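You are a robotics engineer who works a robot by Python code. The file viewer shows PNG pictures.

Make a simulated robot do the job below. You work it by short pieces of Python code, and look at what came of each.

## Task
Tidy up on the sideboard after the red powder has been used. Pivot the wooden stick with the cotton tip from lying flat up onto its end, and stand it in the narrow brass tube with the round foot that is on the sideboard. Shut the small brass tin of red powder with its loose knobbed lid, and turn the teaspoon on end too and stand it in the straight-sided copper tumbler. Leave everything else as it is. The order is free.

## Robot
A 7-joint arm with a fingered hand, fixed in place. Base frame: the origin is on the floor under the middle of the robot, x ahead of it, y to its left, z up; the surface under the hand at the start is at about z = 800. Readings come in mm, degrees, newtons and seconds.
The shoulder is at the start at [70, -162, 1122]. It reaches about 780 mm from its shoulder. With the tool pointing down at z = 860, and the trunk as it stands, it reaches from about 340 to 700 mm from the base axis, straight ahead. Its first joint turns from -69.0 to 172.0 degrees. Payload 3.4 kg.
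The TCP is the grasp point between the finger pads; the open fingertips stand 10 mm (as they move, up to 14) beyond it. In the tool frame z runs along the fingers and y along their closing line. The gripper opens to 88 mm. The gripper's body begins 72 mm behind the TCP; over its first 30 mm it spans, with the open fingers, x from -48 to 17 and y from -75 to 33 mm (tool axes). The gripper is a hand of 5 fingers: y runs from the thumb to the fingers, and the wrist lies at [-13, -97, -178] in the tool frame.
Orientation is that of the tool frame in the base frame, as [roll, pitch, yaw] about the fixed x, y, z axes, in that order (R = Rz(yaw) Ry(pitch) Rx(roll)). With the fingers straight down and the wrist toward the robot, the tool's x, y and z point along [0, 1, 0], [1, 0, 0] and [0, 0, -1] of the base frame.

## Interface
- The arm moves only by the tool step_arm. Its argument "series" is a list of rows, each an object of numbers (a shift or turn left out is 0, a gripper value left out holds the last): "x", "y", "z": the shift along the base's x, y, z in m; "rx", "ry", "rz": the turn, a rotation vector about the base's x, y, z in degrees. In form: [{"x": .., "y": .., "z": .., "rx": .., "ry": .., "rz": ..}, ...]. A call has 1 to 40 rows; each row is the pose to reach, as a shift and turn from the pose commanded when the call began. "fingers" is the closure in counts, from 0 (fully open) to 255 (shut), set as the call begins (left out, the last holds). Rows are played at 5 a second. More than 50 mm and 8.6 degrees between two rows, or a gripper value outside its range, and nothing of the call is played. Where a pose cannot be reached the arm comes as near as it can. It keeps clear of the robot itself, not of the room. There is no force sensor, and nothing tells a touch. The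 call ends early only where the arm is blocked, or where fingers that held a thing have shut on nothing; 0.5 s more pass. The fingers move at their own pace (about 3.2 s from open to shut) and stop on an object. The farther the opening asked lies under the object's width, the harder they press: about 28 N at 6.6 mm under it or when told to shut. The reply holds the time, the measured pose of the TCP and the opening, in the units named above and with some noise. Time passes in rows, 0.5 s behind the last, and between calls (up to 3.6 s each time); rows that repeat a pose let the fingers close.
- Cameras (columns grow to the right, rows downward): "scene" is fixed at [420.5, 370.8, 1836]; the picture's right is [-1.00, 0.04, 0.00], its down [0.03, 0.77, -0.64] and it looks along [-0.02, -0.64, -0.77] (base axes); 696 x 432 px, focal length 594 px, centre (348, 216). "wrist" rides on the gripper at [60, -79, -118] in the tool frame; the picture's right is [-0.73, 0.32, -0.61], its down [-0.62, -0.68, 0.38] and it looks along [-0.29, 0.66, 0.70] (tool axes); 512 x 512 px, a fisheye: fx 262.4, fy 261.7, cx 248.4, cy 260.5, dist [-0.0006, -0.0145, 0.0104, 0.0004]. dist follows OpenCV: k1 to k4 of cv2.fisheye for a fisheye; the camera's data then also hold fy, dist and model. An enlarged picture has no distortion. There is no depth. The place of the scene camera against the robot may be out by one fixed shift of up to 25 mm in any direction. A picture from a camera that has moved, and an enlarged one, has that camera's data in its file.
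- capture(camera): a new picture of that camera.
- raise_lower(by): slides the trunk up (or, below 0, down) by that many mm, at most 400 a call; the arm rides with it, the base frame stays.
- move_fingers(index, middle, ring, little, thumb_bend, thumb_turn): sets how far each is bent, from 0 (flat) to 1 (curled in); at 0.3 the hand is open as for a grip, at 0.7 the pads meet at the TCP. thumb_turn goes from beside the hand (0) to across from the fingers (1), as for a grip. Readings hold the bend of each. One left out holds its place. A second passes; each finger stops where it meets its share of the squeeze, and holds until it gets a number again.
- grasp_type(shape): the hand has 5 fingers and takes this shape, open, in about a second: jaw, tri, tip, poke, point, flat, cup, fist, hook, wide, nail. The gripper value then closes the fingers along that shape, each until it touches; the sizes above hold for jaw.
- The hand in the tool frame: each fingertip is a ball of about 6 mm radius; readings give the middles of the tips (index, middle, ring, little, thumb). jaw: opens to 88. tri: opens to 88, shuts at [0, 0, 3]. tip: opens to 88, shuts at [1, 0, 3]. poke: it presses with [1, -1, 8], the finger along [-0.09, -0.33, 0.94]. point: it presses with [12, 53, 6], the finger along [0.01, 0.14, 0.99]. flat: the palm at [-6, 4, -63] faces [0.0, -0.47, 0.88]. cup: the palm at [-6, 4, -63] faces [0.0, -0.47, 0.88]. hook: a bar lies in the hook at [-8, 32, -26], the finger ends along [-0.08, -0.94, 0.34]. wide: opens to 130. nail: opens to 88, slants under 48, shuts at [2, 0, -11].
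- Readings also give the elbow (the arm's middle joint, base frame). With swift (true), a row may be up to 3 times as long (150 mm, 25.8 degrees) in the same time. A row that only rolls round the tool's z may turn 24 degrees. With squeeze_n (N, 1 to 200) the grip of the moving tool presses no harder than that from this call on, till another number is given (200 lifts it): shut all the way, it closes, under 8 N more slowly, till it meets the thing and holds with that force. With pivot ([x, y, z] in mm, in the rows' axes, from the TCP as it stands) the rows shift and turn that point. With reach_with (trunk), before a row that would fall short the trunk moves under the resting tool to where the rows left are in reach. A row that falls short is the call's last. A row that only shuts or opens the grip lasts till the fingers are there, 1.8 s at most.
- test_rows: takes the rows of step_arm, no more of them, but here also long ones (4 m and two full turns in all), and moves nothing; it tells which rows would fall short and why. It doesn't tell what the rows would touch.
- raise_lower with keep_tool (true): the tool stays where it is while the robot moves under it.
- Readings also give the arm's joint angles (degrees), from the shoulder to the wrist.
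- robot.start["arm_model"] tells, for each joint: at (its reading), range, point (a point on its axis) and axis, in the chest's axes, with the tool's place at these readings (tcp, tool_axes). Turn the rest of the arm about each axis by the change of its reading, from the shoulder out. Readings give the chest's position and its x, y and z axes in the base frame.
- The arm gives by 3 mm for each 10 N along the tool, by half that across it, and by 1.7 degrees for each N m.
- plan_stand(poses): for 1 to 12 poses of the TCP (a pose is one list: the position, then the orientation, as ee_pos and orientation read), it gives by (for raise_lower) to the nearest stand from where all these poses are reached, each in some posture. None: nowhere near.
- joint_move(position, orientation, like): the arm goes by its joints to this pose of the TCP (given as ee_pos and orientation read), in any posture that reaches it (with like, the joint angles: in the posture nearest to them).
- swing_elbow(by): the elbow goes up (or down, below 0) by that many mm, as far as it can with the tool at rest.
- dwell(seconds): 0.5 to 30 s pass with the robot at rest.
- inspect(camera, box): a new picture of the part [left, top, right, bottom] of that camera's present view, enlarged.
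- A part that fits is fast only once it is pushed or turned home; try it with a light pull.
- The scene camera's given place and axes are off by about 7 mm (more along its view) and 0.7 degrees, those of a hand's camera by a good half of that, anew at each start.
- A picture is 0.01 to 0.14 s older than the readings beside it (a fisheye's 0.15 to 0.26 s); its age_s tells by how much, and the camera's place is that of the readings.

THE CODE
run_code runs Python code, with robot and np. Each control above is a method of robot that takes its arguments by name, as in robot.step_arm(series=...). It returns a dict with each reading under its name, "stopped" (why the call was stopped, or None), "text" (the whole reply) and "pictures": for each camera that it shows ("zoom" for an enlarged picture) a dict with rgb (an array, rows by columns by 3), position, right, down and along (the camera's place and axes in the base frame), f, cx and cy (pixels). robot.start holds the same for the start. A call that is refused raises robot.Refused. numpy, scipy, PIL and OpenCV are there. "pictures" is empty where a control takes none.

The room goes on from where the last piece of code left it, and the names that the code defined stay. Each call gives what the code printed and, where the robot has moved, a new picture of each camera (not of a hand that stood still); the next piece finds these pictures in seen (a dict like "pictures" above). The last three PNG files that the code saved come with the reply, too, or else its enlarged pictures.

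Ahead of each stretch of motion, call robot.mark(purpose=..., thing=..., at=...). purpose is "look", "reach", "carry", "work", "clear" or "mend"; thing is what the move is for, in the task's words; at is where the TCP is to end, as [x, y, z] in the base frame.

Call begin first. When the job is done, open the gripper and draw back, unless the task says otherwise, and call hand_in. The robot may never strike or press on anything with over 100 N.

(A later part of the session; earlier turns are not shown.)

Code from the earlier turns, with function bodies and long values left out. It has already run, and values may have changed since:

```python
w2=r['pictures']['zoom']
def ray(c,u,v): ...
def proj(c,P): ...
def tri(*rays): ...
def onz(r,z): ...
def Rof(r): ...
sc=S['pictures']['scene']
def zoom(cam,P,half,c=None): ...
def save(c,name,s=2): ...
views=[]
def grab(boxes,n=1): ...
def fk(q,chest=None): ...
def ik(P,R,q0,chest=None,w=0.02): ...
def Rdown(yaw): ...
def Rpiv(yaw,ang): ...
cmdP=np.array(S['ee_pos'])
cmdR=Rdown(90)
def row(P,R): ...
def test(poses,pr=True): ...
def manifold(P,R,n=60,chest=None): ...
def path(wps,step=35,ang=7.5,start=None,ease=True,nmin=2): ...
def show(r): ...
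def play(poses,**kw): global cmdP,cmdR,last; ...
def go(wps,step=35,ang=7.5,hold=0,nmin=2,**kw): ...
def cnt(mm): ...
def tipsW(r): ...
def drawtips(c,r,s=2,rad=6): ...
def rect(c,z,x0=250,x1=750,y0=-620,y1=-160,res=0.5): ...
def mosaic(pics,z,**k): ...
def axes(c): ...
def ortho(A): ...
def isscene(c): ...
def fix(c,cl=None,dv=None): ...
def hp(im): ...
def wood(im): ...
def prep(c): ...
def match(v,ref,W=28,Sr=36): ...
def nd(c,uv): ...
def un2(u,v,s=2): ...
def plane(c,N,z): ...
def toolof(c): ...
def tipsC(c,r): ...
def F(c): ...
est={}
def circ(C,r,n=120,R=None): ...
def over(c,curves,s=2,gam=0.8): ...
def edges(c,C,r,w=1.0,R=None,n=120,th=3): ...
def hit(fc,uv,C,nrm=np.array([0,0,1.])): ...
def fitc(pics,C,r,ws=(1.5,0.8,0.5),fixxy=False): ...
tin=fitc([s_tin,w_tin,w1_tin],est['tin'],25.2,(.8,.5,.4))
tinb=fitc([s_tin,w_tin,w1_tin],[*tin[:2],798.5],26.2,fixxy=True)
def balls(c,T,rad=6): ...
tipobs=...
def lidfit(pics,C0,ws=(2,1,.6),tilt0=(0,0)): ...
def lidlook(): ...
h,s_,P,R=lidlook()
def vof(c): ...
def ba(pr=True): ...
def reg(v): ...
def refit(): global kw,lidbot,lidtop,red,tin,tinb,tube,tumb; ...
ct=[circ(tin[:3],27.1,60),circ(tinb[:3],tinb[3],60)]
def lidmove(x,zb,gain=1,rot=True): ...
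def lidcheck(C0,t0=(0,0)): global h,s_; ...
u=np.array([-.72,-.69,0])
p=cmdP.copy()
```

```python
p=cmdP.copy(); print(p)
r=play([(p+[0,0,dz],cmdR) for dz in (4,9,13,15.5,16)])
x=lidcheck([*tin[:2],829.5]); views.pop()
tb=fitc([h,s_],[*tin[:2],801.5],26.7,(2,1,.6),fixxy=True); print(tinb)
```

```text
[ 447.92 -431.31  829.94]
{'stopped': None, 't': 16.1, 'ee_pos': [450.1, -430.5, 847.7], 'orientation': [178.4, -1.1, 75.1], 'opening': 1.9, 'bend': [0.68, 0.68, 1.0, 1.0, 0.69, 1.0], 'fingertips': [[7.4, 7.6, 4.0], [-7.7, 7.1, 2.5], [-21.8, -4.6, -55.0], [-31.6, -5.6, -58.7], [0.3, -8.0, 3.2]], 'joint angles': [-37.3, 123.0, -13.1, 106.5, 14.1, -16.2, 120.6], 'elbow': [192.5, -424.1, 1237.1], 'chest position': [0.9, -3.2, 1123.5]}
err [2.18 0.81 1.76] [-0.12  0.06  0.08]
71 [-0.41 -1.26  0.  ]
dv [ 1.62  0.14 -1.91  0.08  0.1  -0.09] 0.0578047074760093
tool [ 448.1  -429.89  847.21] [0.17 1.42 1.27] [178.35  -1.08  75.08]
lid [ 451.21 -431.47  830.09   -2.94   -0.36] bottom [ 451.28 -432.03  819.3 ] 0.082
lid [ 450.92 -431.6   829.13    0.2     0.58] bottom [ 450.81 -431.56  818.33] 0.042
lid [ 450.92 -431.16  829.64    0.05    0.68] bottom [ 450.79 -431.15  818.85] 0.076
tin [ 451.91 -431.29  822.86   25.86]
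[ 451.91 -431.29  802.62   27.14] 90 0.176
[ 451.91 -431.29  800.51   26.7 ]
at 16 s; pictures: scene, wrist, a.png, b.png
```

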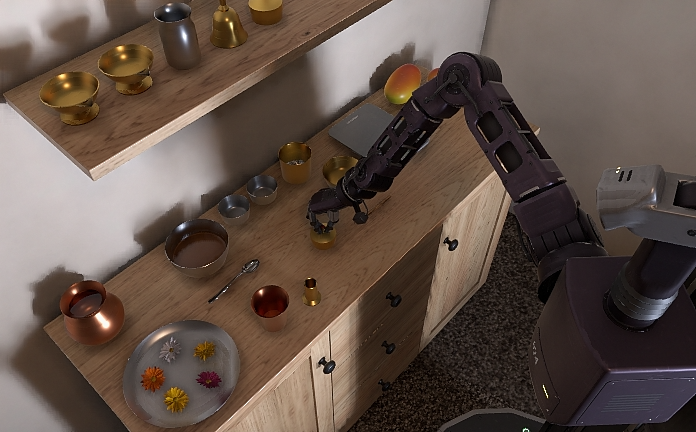

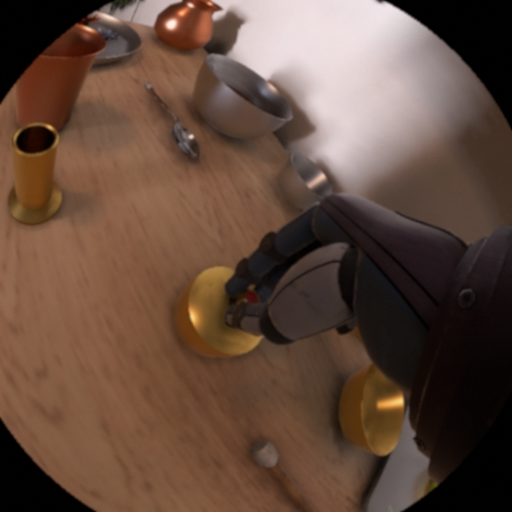

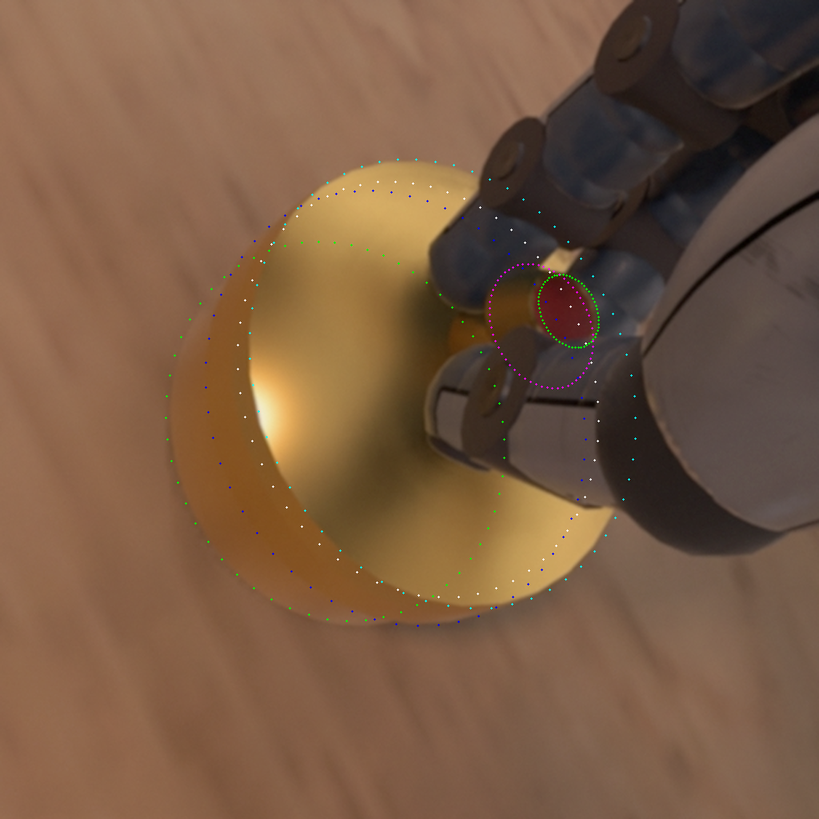

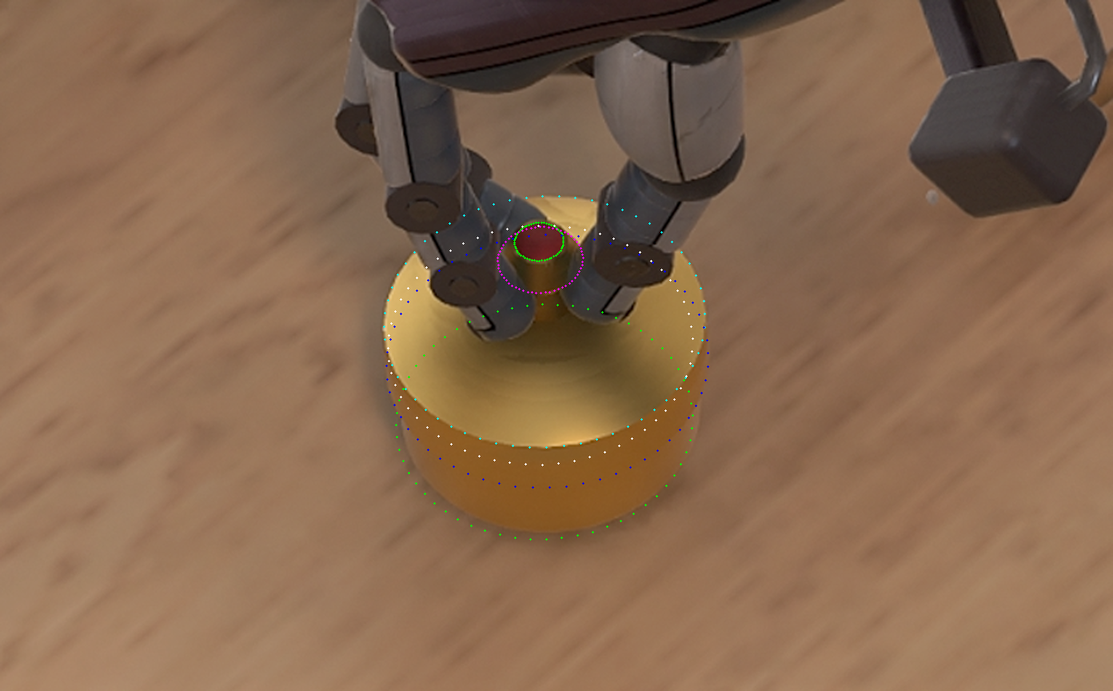

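```python
p=cmdP.copy()
r=play([(p+[0,0,-dz],cmdR) for dz in (2,3.5)])
robot.mark(purpose='clear',thing='knobbed lid',at=[438,-440,885])
p=cmdP.copy(); R_=cmdR.copy()
r=play([(p,R_),(p+[0,0,.5],R_)]+path([(p+[0,0,20],R_),([436,-441,885],Rdown(70))],step=16,start=(p+[0,0,.5],R_)),fingers=cnt(45))
robot.mark(purpose='reach',thing='wooden stick with the cotton tip',at=[344,-505,800])
r=robot.grasp_type(shape='nail'); show(r); last=r
v4=grab([[20,60,200,240],[140,40,320,220],[40,200,220,380],[120,330,300,510],[260,350,420,510]]); v4['read']=last; reg(v4)
mid=(est['cotton']+est['end'])/2
w4_stick=zoom('wrist',mid,50,F(v4['full'])); s_stick=zoom('scene',mid,20,F(sc)); s_t=zoom('scene',tin[:3],28,F(sc))
x,cs=lidfit([s_t],np.array([*tin[:2],827.3]))
save(w4_stick,'a.png',2); save(s_stick,'b.png',1); save(over(s_t,cs+ct),'c.png',.7)
```

```text
{'stopped': None, 't': 16.8, 'ee_pos': [448.4, -431.3, 844.7], 'orientation': [178.2, -1.0, 75.1], 'opening': 1.9, 'bend': [0.68, 0.68, 1.0, 1.0, 0.69, 1.0], 'fingertips': [[7.4, 7.6, 4.0], [-7.7, 7.1, 2.5], [-21.8, -4.6, -55.0], [-31.6, -5.6, -58.7], [0.3, -8.0, 3.2]], 'joint angles': [-38.1, 122.7, -12.4, 106.2, 13.9, -16.4, 120.5], 'elbow': [193.4, -425.6, 1233.3], 'chest position': [0.6, -2.9, 1123.7]}
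err [0.48 0.01 2.26] [-0.27 -0.1   0.08]
{'stopped': None, 't': 19.4, 'ee_pos': [437.9, -439.7, 888.6], 'orientation': [-179.7, -0.2, 69.9], 'opening': 45.3, 'bend': [0.49, 0.5, 0.95, 0.96, 0.5, 1.0], 'fingertips': [[6.5, 28.4, 3.5], [-6.8, 28.0, 3.0], [-21.0, -5.3, -46.4], [-30.1, -6.2, -51.8], [-0.8, -30.0, 1.4]], 'joint angles': [-29.8, 131.7, -21.7, 109.4, 22.0, -13.4, 122.8], 'elbow': [191.3, -397.3, 1281.6], 'chest position': [0.6, -3.3, 1123.6]}
err [1.9 1.3 3.6] [ 0.29  0.21 -0.1 ]
{'stopped': None, 't': 20.3, 'ee_pos': [438.9, -441.1, 887.1], 'orientation': [-179.6, -0.1, 69.9], 'opening': 80.6, 'bend': [0.31, 0.91, 0.95, 0.96, 0.34, 0.98], 'fingertips': [[0.0, 47.9, 2.6], [-6.2, -3.3, -36.9], [-21.0, -5.3, -46.4], [-30.1, -6.2, -51.8], [0.0, -48.5, 0.8]], 'joint angles': [-30.1, 131.8, -21.5, 109.3, 22.2, -13.3, 122.9], 'elbow': [196.8, -400.3, 1278.2], 'chest position': [0.8, -3.0, 1123.6]}
67 [0.07 0.36 0.  ]
dv [ 0.08 -0.38  0.18  0.02  0.05  0.02] 0.05502616908808023
lid [ 451.2  -430.62  827.92    0.2    -0.  ] bottom [ 451.2  -430.59  817.12] 0.037
at 24 s; pictures: scene, wrist, a.png, b.png, c.png
```

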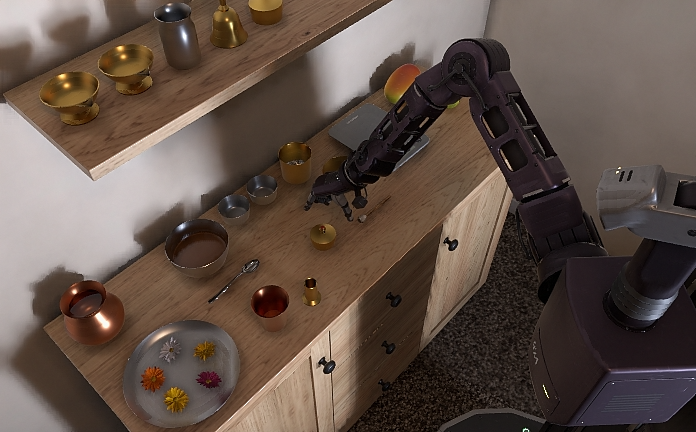

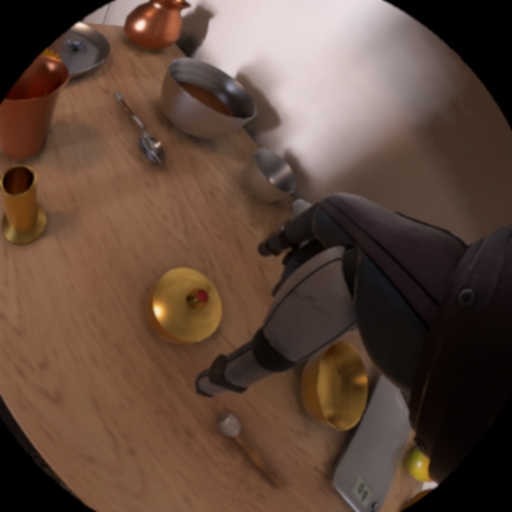

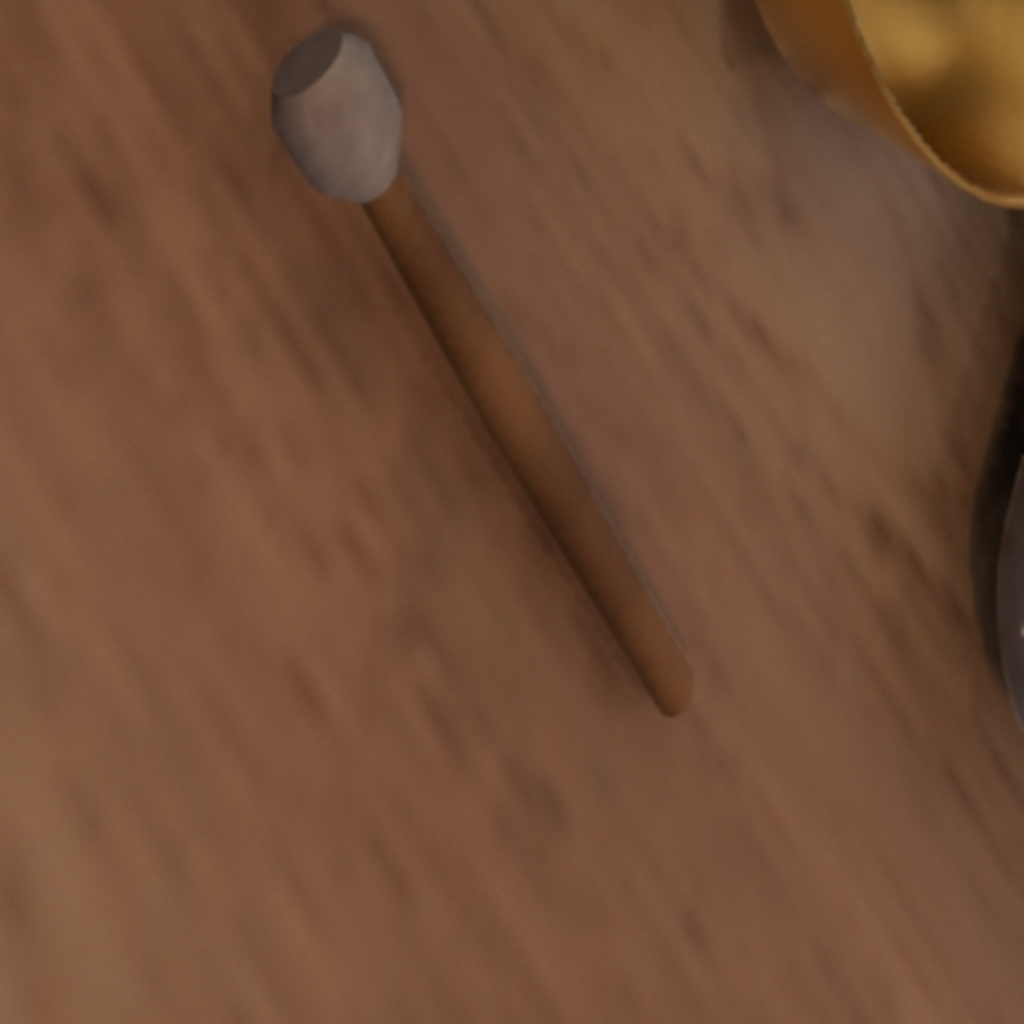

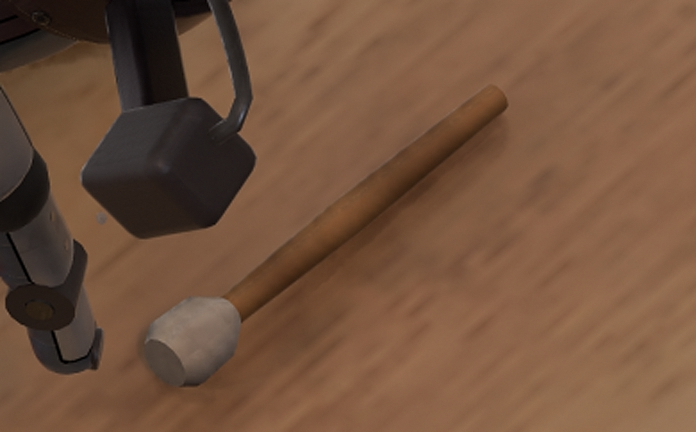

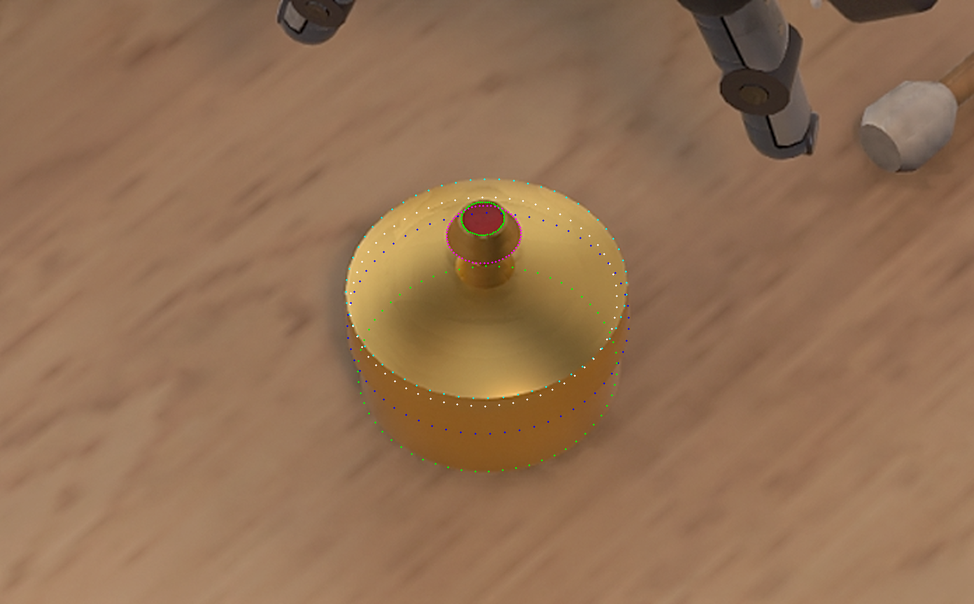

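```python
A,e=tri(ray(F(s_stick),164,363),ray(F(w4_stick),*un2(309,62))); print(A,e)
B,e=tri(ray(F(s_stick),498,97),ray(F(w4_stick),*un2(677,692)),ray(F(w2),297,411.5)); print(B,e)
L=np.linalg.norm(A-B); ud=(A-B)/L; ys=np.degrees(np.arctan2(ud[1],ud[0])); print(L,ud,ys, 28*((mid-F(sc)['position'])@sc['along'])/s_stick['f'])
G=B+ud*76; G[2]=800; print(G)
print(cmdP,last['joint angles'])
pre=[(G+[0,0,50],Rdown(ys)),(G,Rdown(ys)),(G+[0,0,40],Rdown(ys))]
T=np.array([477,-285,940.])
for yt in (30,45,55,60,65,70,80):
    a=np.radians(yt); bk=np.array([np.cos(a),np.sin(a),0])
    route=pre+[((G+[0,0,60])*(1-t)+T*t,Rpiv(ys+(yt-ys)*t,90*t)) for t in np.linspace(.1,1,10)]+[(T-[0,0,60],Rpiv(yt,90)),(T-60*bk,Rpiv(yt,90))]+[((T-60*bk+[0,0,30])*(1-t)+np.array([660,-310,940])*t,Rpiv(yt+(45-yt)*t,90*(1-t))) for t in np.linspace(.1,1,10)]+[([660,-310,800],Rdown(45)),([660,-310,900],Rdown(45)),([600,-270,1000],Rpiv((45+yt)/2,45)),([553,-232,1000],Rpiv(yt,90)),([553,-232,915],Rpiv(yt,90))]
    print(yt,end=' ');test(route)
```

```text
[ 368.45 -481.59  806.52] [array([ 0.03,  0.  , -0.  ]), array([-0.03, -0.  ,  0.  ])]
[ 290.61 -558.26  802.68] [array([ 0.12, -0.13,  0.1 ]), array([-0.01,  0.05, -0.05]), array([-0.11,  0.08, -0.05])]
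109.32297183039712 [0.71 0.7  0.04] 44.562686310611134 6.085171779667432
[ 344.72 -504.96  800.  ]
[ 436. -441.  885.] [-30.1, 131.8, -21.5, 109.3, 22.2, -13.3, 122.9]
30 would fall short: row 11, 12, 13, 14, 15, 16, 17 (row 11: joint 3, 7 at its end (1 is at the shoulder); short by 15.0 mm and 5.0 degrees; another posture of the arm reach
45 would fall short: row 11, 12, 13, 14, 15, 16, 17 (row 11: joint 3, 7 at its end (1 is at the shoulder); short by 10.0 mm and 3.0 degrees; another posture of the arm reach
55 would fall short: row 11, 12, 13, 14, 15, 16, 17 (row 11: joint 3, 7 at its end (1 is at the shoulder); short by 10.0 mm and 3.0 degrees; another posture of the arm reach
60 would fall short: row 22, 23, 24, 25, 26, 27, 28, 30 (row 22: joint 2, 5 at its end (1 is at the shoulder); short by 15.0 mm and 7.0 degrees; another posture of the arm r
65 would fall short: row 18, 19, 20, 21, 22, 23, 24, 25, 26 (row 18: joint 3, 7 at its end (1 is at the shoulder); short by 3.0 mm and 2.0 degrees; another posture of the ar
70 would fall short: row 19, 20, 21, 22, 23, 24, 25, 26, 27, 28 (row 19: joint 3, 7 at its end (1 is at the shoulder); short by 17.0 mm and 8.0 degrees; another posture of t
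80 would fall short: row 19, 20, 21, 22, 23, 24, 25, 26, 27, 28, 29 (row 19: joint 3, 7 at its end (1 is at the shoulder); short by 3.0 mm and 2.0 degrees; another posture o
at 28 s; pictures: scene, wrist
```

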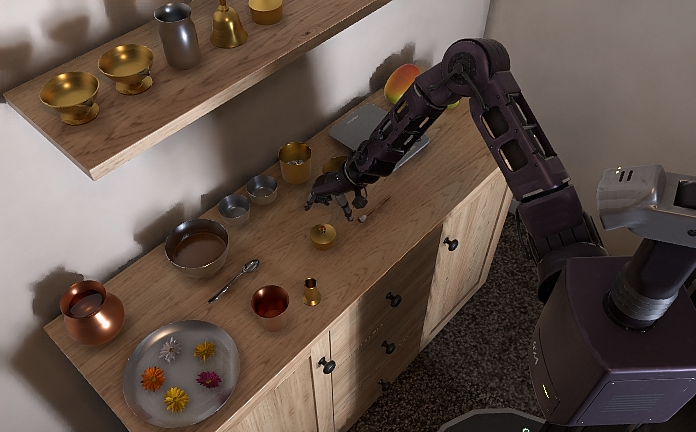

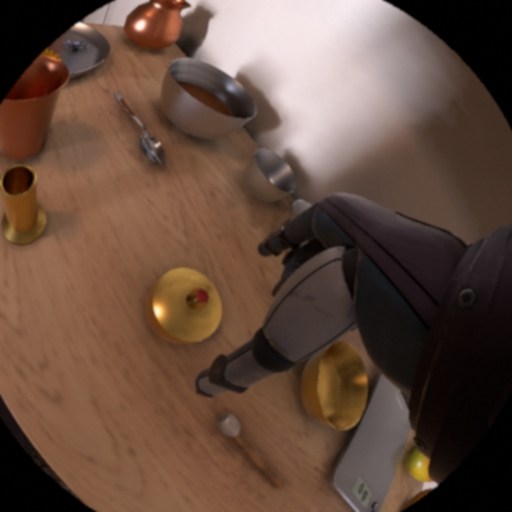

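```python
qs,e=ik(G+[0,0,50],Rdown(ys),np.array(last['joint angles'])); print(qs,e)
for yt in (15,25,35,45):
    M=manifold([477,-285,945],Rpiv(yt,90),50)
    M2=[]
    for m in M:
        m=m.copy()
        if m[5]>0: m[4]=(m[4]+360)%360-180; m[5]*=-1; m[6]=(m[6]+360)%360-180
        if m[9]<930 and m[8]<-190: M2.append(m)
    print(yt); print(np.unique(np.array(M2).round(),axis=0))
```

```text
[-20.09 122.73 -38.15 114.6   20.89 -28.03 133.85] 0.006387643455209699
15
[[ -12.   20.    5.  131.  -30.  -41.  135.   39. -269.  833.]
 [ -12.   30.   -1.  131.  -36.  -48.  149.   41. -314.  854.]
 [ -12.   37.   -6.  131.  -39.  -53.  157.   48. -345.  874.]
 [ -11.   14.    9.  131.  -25.  -39.  127.   41. -243.  825.]
 [ -11.   15.    8.  131.  -26.  -39.  128.   40. -248.  827.]
 [ -10.    9.   12.  131.  -20.  -36.  117.   44. -217.  819.]
 [ -10.   45.  -13.  131.  -41.  -59.  166.   59. -375.  898.]
 [  -8.   49.  -17.  131.  -42.  -62.  170.   67. -390.  913.]
 [  -7.   51.  -19.  131.  -42.  -64.  172.   71. -396.  920.]]
25
[[ -16.   34.    5.  129.  -25.  -35.  146.   28. -337.  871.]
 [ -16.   35.    4.  129.  -27.  -36.  149.   29. -343.  875.]
 [ -16.   35.    4.  129.  -26.  -36.  148.   28. -340.  873.]
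 [ -15.   25.   10.  129.  -14.  -32.  129.   28. -299.  848.]
 [ -15.   25.   10.  129.  -13.  -32.  128.   28. -297.  847.]
 [ -15.   28.    8.  129.  -17.  -33.  134.   27. -310.  854.]
 [ -15.   51.   -7.  129.  -39.  -46.  172.   45. -400.  926.]
 [ -14.   24.   11.  129.  -11.  -31.  125.   28. -291.  844.]
 [  -9.    7.   22.  129.   16.  -32.   86.   48. -208.  817.]
 [  -8.    5.   23.  129.   19.  -33.   82.   51. -199.  816.]]
35
[[ -20.   49.    3.  125.  -31.  -27.  166.   29. -396.  924.]
 [ -15.   28.   16.  125.   16.  -23.  106.   25. -312.  856.]
 [ -11.   16.   22.  125.   37.  -30.   77.   39. -259.  830.]
 [ -10.   13.   25.  125.   40.  -32.   71.   45. -243.  825.]
 [  -9.   11.   26.  125.   43.  -34.   67.   51. -231.  821.]
 [  -9.   11.   26.  125.   43.  -34.   68.   50. -233.  822.]
 [  -5.    5.   30.  125.   47.  -39.   58.   66. -202.  815.]]
45
[[ -20.   47.   10.  120.    3.  -10.  135.   25. -390.  918.]
 [ -17.   38.   15.  120.   44.  -15.   87.   25. -356.  886.]
 [ -13.   27.   21.  120.   60.  -25.   65.   34. -313.  855.]
 [ -11.   23.   24.  120.   63.  -29.   60.   40. -294.  844.]
 [ -10.   21.   26.  120.   64.  -33.   57.   45. -282.  838.]
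 [  -8.   16.   29.  120.   65.  -38.   52.   56. -259.  829.]
 [  -5.   11.   32.  120.   65.  -43.   48.   68. -238.  822.]]
at 28 s; pictures: none, as the robot has not moved
```

```python
Rs=Rdown(ys)
G=B+ud*77; print(G)
r=go([([G[0]+8,G[1]+6,850],Rdown(ys+1)),([G[0]-1.5,G[1]-1.5,818],Rs)],step=28,fingers=cnt(18))
v5=grab([[20,60,200,240],[140,40,320,220],[40,200,220,380],[120,330,300,510],[260,350,420,510]]); v5['read']=last; reg(v5)
def look(box=[170,215,330,375],half=28,dz=0):
    h=robot.inspect(camera='wrist',box=box)['pictures']['zoom']; P,R=toolof(h)
    s=zoom('scene',P+[0,0,dz],half,F(sc)); print('tool',P,P-cmdP); return h,s,P,R
h,s_,P,R=look(); T5=tipsC(h,last); print(T5)
line=[np.linspace(B,A,30)]
save(over(h,balls(h,T5[[0,1,4]])+line),'a.png',1); save(over(s_,balls(s_,T5[[0,1,4]])+line),'b.png',1)
```

```text
[ 345.43 -504.26  805.38]
{'stopped': None, 't': 31.6, 'ee_pos': [343.7, -504.1, 817.9], 'orientation': [-179.7, 0.1, 44.7], 'opening': 18.8, 'bend': [0.72, 0.93, 0.95, 0.96, 0.5, 1.0], 'fingertips': [[1.9, 14.7, -11.0], [-6.6, -2.9, -40.3], [-21.0, -5.3, -46.4], [-30.5, -6.6, -52.0], [2.3, -16.4, -11.9]], 'joint angles': [-23.0, 116.8, -34.7, 112.6, 20.2, -31.4, 130.7], 'elbow': [141.1, -445.3, 1226.4], 'chest position': [0.4, -3.3, 1123.6]}
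err [-0.23  1.66 -0.1 ] [0.14 0.28 0.14]
84 [-1.63 -0.21  0.  ]
dv [ 0.69  0.81  0.88 -0.03  0.04 -0.07] 0.060392106441469195
tool [ 345.08 -504.35  818.6 ] [1.14 1.41 0.6 ]
[[ 356.8  -513.54  829.5 ]
 [ 338.51 -507.14  858.91]
 [ 326.59 -515.58  865.01]
 [ 318.94 -521.36  870.61]
 [ 335.25 -491.12  830.61]]
at 32 s; pictures: scene, wrist, a.png, b.png
```

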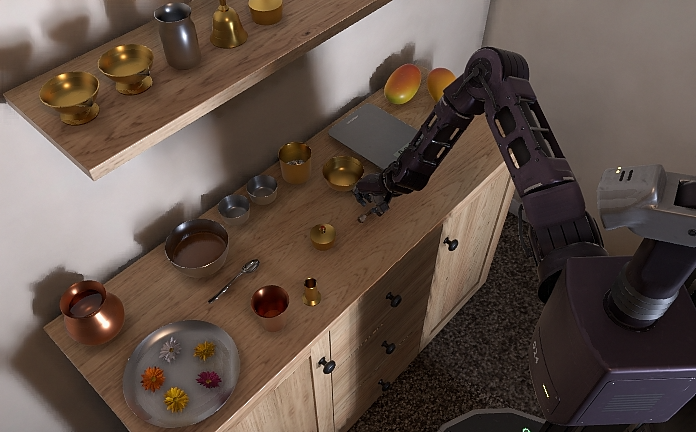

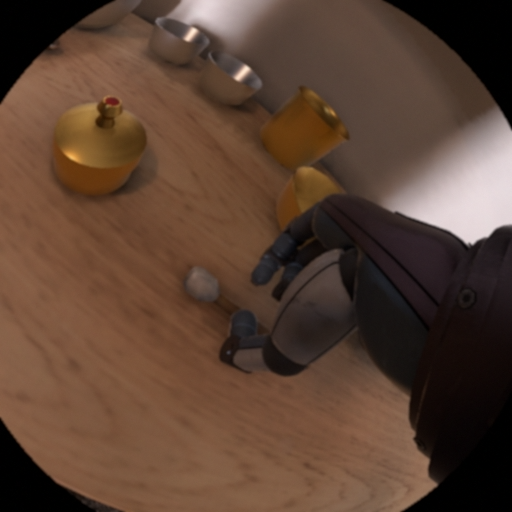

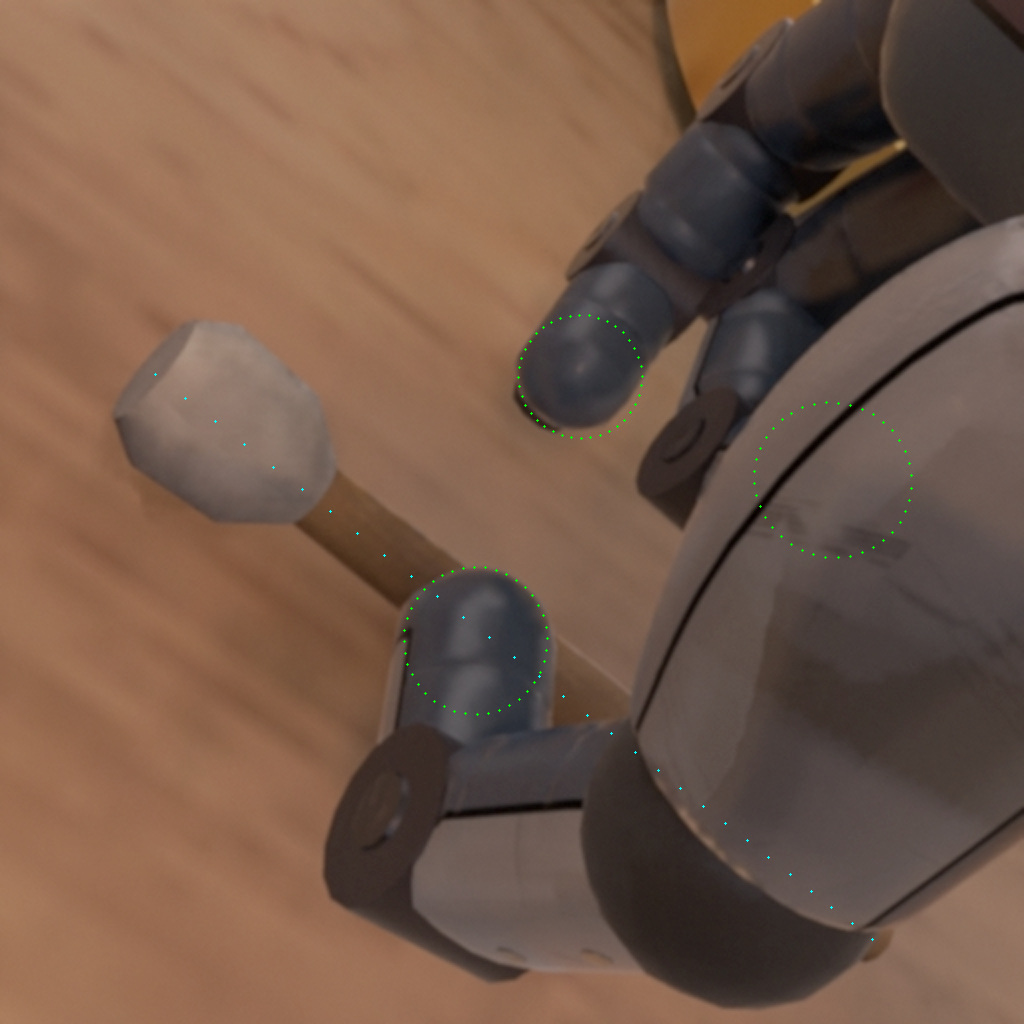

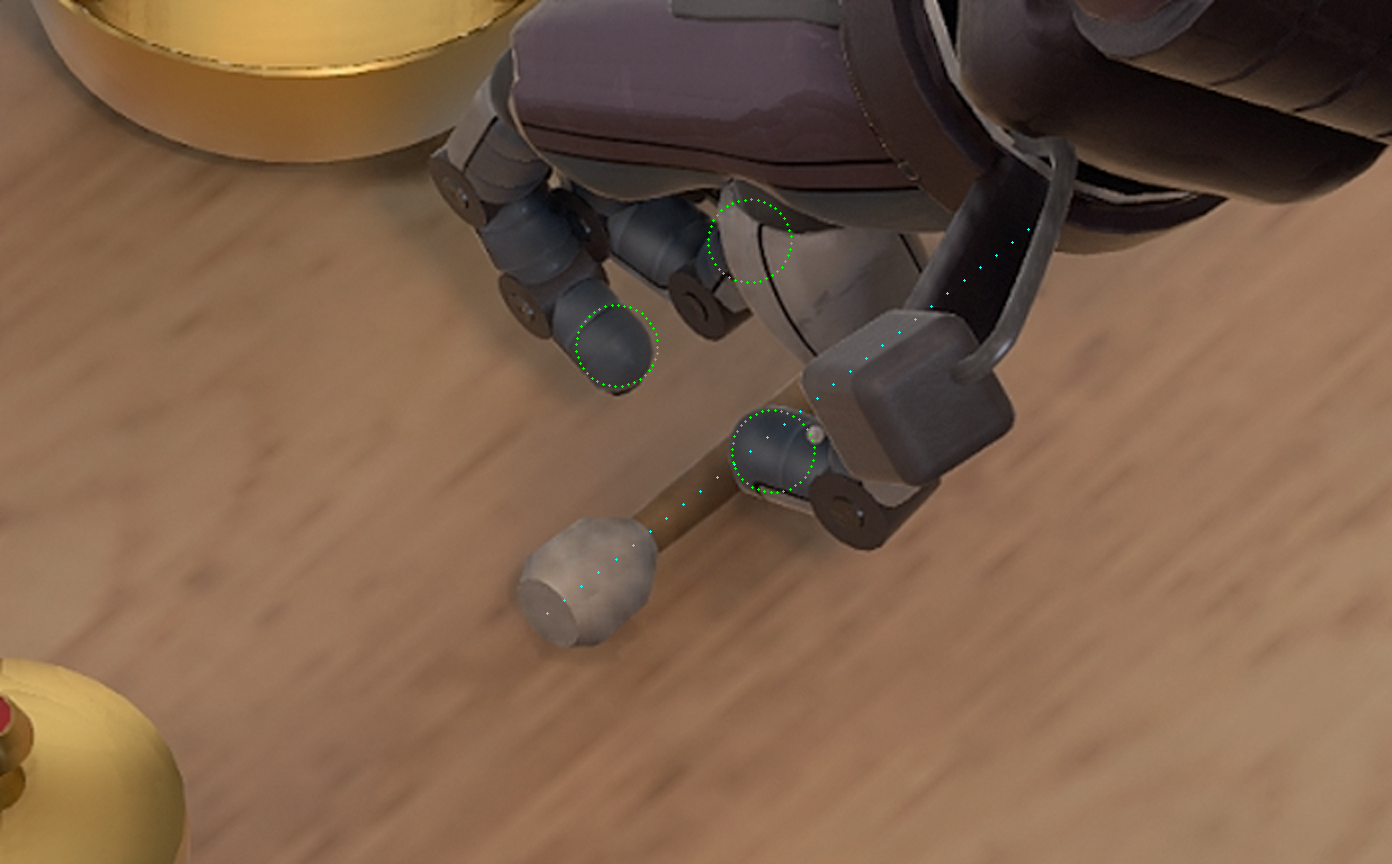

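```python
tipobs+=[(h,un2(577,368),T5[0],.6),(h,un2(478,641),T5[4],.6),(s_,un2(612,349),T5[0],.6),(s_,un2(772,450),T5[4],.6)]
p=cmdP+[0.5,-0.9,0]
r=play([(p-[0,0,dz],Rs) for dz in (4,11,17,21,23,24)])
r=play([(cmdP,Rs)],fingers=255,squeeze_n=5)
h,s_,P,R=look(dz=10); T5=tipsC(h,last); print(T5)
save(over(h,balls(h,T5[[0,4]])+line),'a.png',1); save(over(s_,balls(s_,T5[[0,4]])+line),'b.png',1)
```

```text
{'stopped': None, 't': 33.2, 'ee_pos': [344.9, -507.3, 795.9], 'orientation': [-179.8, 0.1, 44.7], 'opening': 18.4, 'bend': [0.72, 0.93, 0.95, 0.96, 0.5, 1.0], 'fingertips': [[1.9, 15.8, -11.7], [-6.6, -2.9, -40.3], [-21.0, -5.3, -46.4], [-30.5, -6.6, -52.0], [2.3, -16.4, -11.9]], 'joint angles': [-26.6, 111.8, -30.7, 109.9, 19.3, -33.2, 128.3], 'elbow': [136.8, -455.8, 1203.4], 'chest position': [0.5, -2.9, 1122.1]}
err [ 0.47 -0.64  1.9 ] [0.07 0.21 0.14]
{'stopped': None, 't': 35.0, 'ee_pos': [346.4, -505.5, 794.8], 'orientation': [-179.7, 0.1, 44.7], 'opening': 4.0, 'bend': [0.76, 0.97, 0.98, 0.99, 0.5, 1.0], 'fingertips': [[3.4, 5.1, -10.9], [-7.0, -2.7, -44.0], [-19.9, -5.5, -51.4], [-30.1, -7.4, -56.1], [2.2, -11.6, -12.1]], 'joint angles': [-26.7, 111.7, -30.6, 109.9, 19.3, -33.2, 128.3], 'elbow': [136.8, -453.7, 1204.8], 'chest position': [0.7, -2.9, 1122.0]}
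err [1.97 1.16 0.8 ] [0.14 0.28 0.14]
tool [ 345.2  -504.91  793.58] [ 0.76  1.74 -0.42]
[[ 351.23 -506.22  804.46]
 [ 338.46 -508.17  837.59]
 [ 327.33 -515.28  844.98]
 [ 318.75 -521.12  849.67]
 [ 338.65 -495.18  805.76]]
at 35 s; pictures: scene, wrist, a.png, b.png
```

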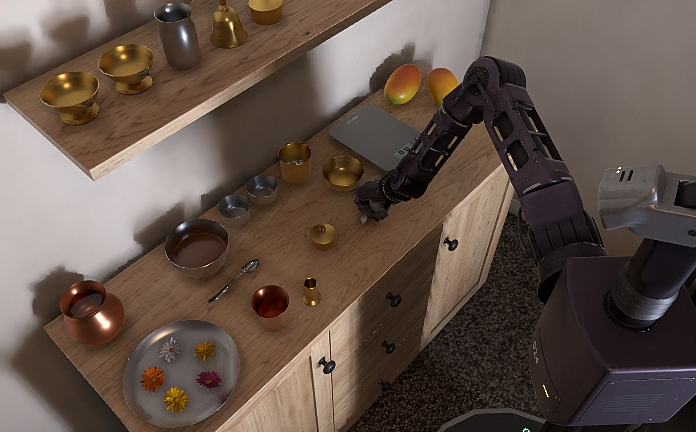

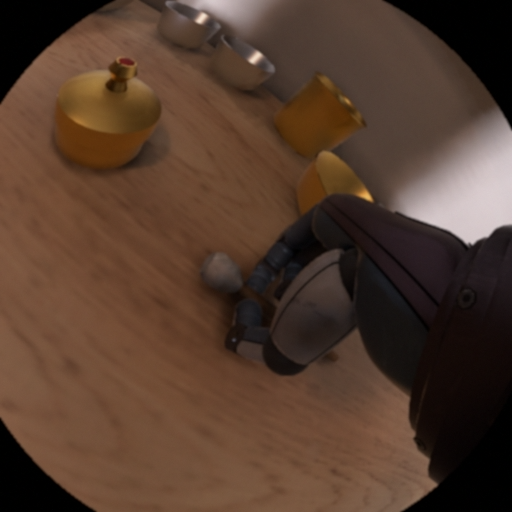

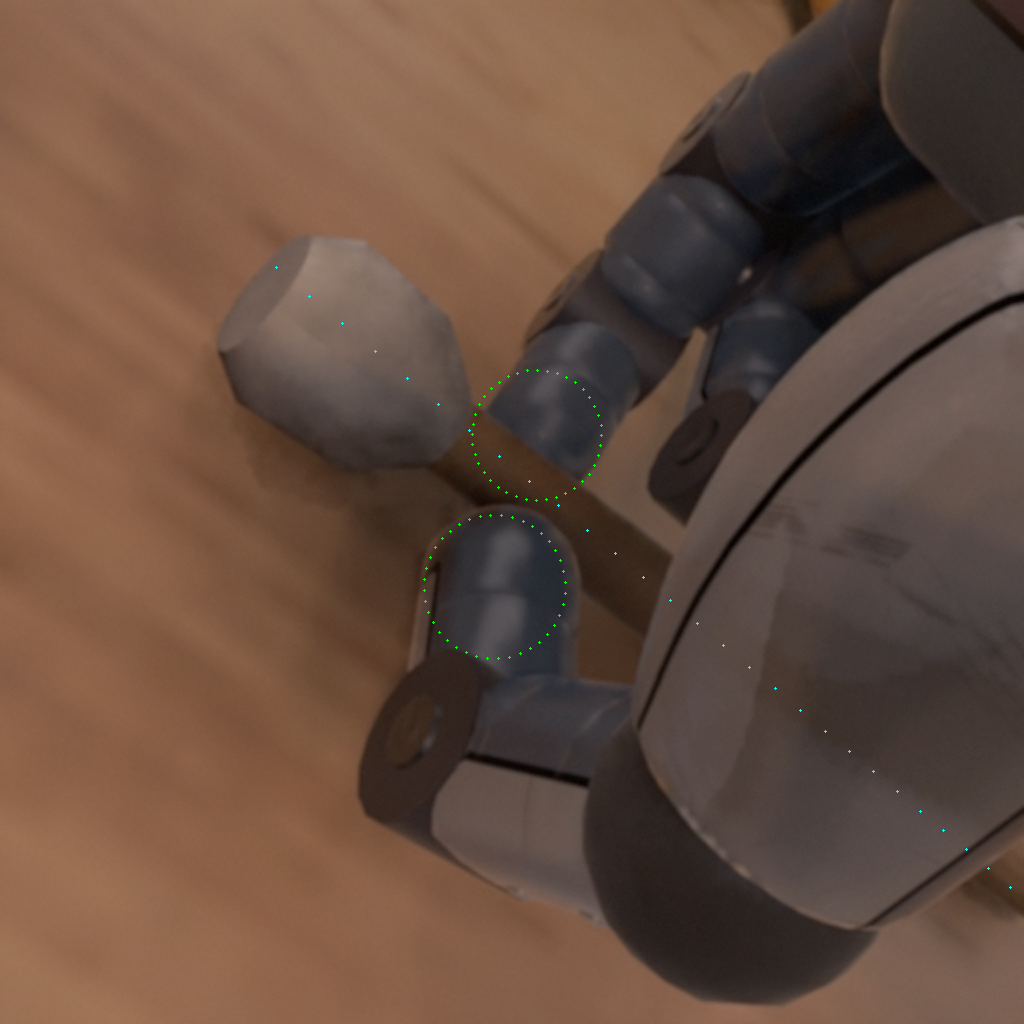

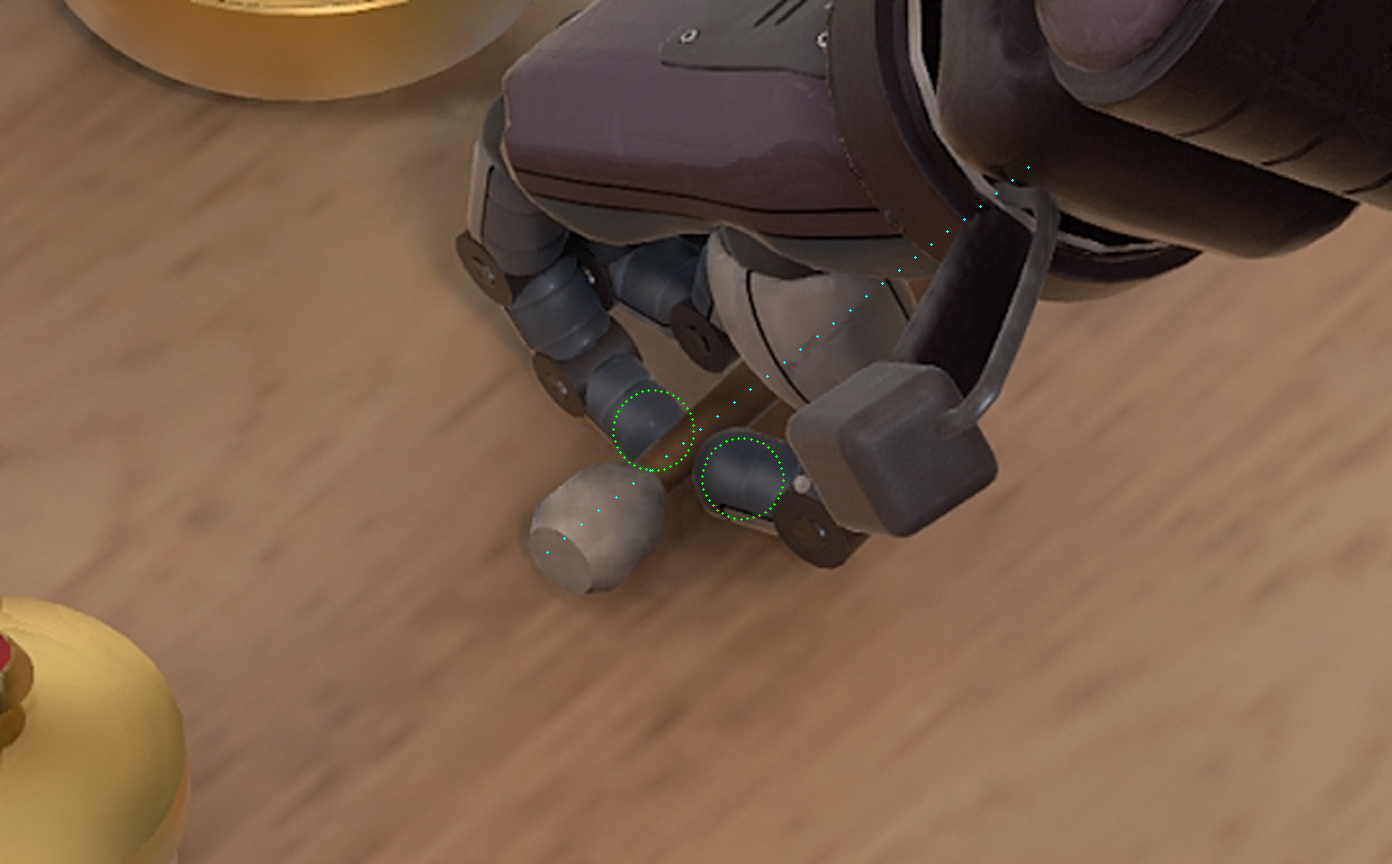

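```python
robot.mark(purpose='carry',thing='wooden stick with the cotton tip',at=[487,-280,882])
p=cmdP.copy()
r=play([(p+[0,0,dz],Rs) for dz in (3,9,17,25,33,41,48,52)])
h,s_,P,R=look(box=[175,215,355,395],dz=10); T5=tipsC(h,last); print(T5)
save(over(h,balls(h,T5[[0,4]])),'a.png',1); save(over(s_,balls(s_,T5[[0,4]])),'b.png',1)
```

```text
{'stopped': None, 't': 37.0, 'ee_pos': [345.0, -504.8, 847.7], 'orientation': [-179.7, 0.1, 44.7], 'opening': 2.2, 'bend': [0.76, 1.0, 1.0, 1.0, 0.5, 1.0], 'fingertips': [[3.5, 4.6, -10.4], [-7.2, -2.0, -47.5], [-21.3, -6.5, -52.4], [-31.1, -6.1, -57.0], [2.2, -11.6, -12.1]], 'joint angles': [-19.2, 122.1, -38.0, 114.7, 22.6, -28.5, 131.3], 'elbow': [140.7, -432.5, 1255.0], 'chest position': [0.7, -3.0, 1122.0]}
err [0.57 1.86 1.7 ] [0.14 0.28 0.14]
tool [ 346.03 -504.67  847.53] [1.6  1.98 1.53]
[[ 351.79 -505.53  857.91]
 [ 339.65 -508.52  895.03]
 [ 326.48 -515.26  899.94]
 [ 319.81 -522.46  904.53]
 [ 339.48 -494.93  859.69]]
at 37 s; pictures: scene, wrist, a.png, b.png
```

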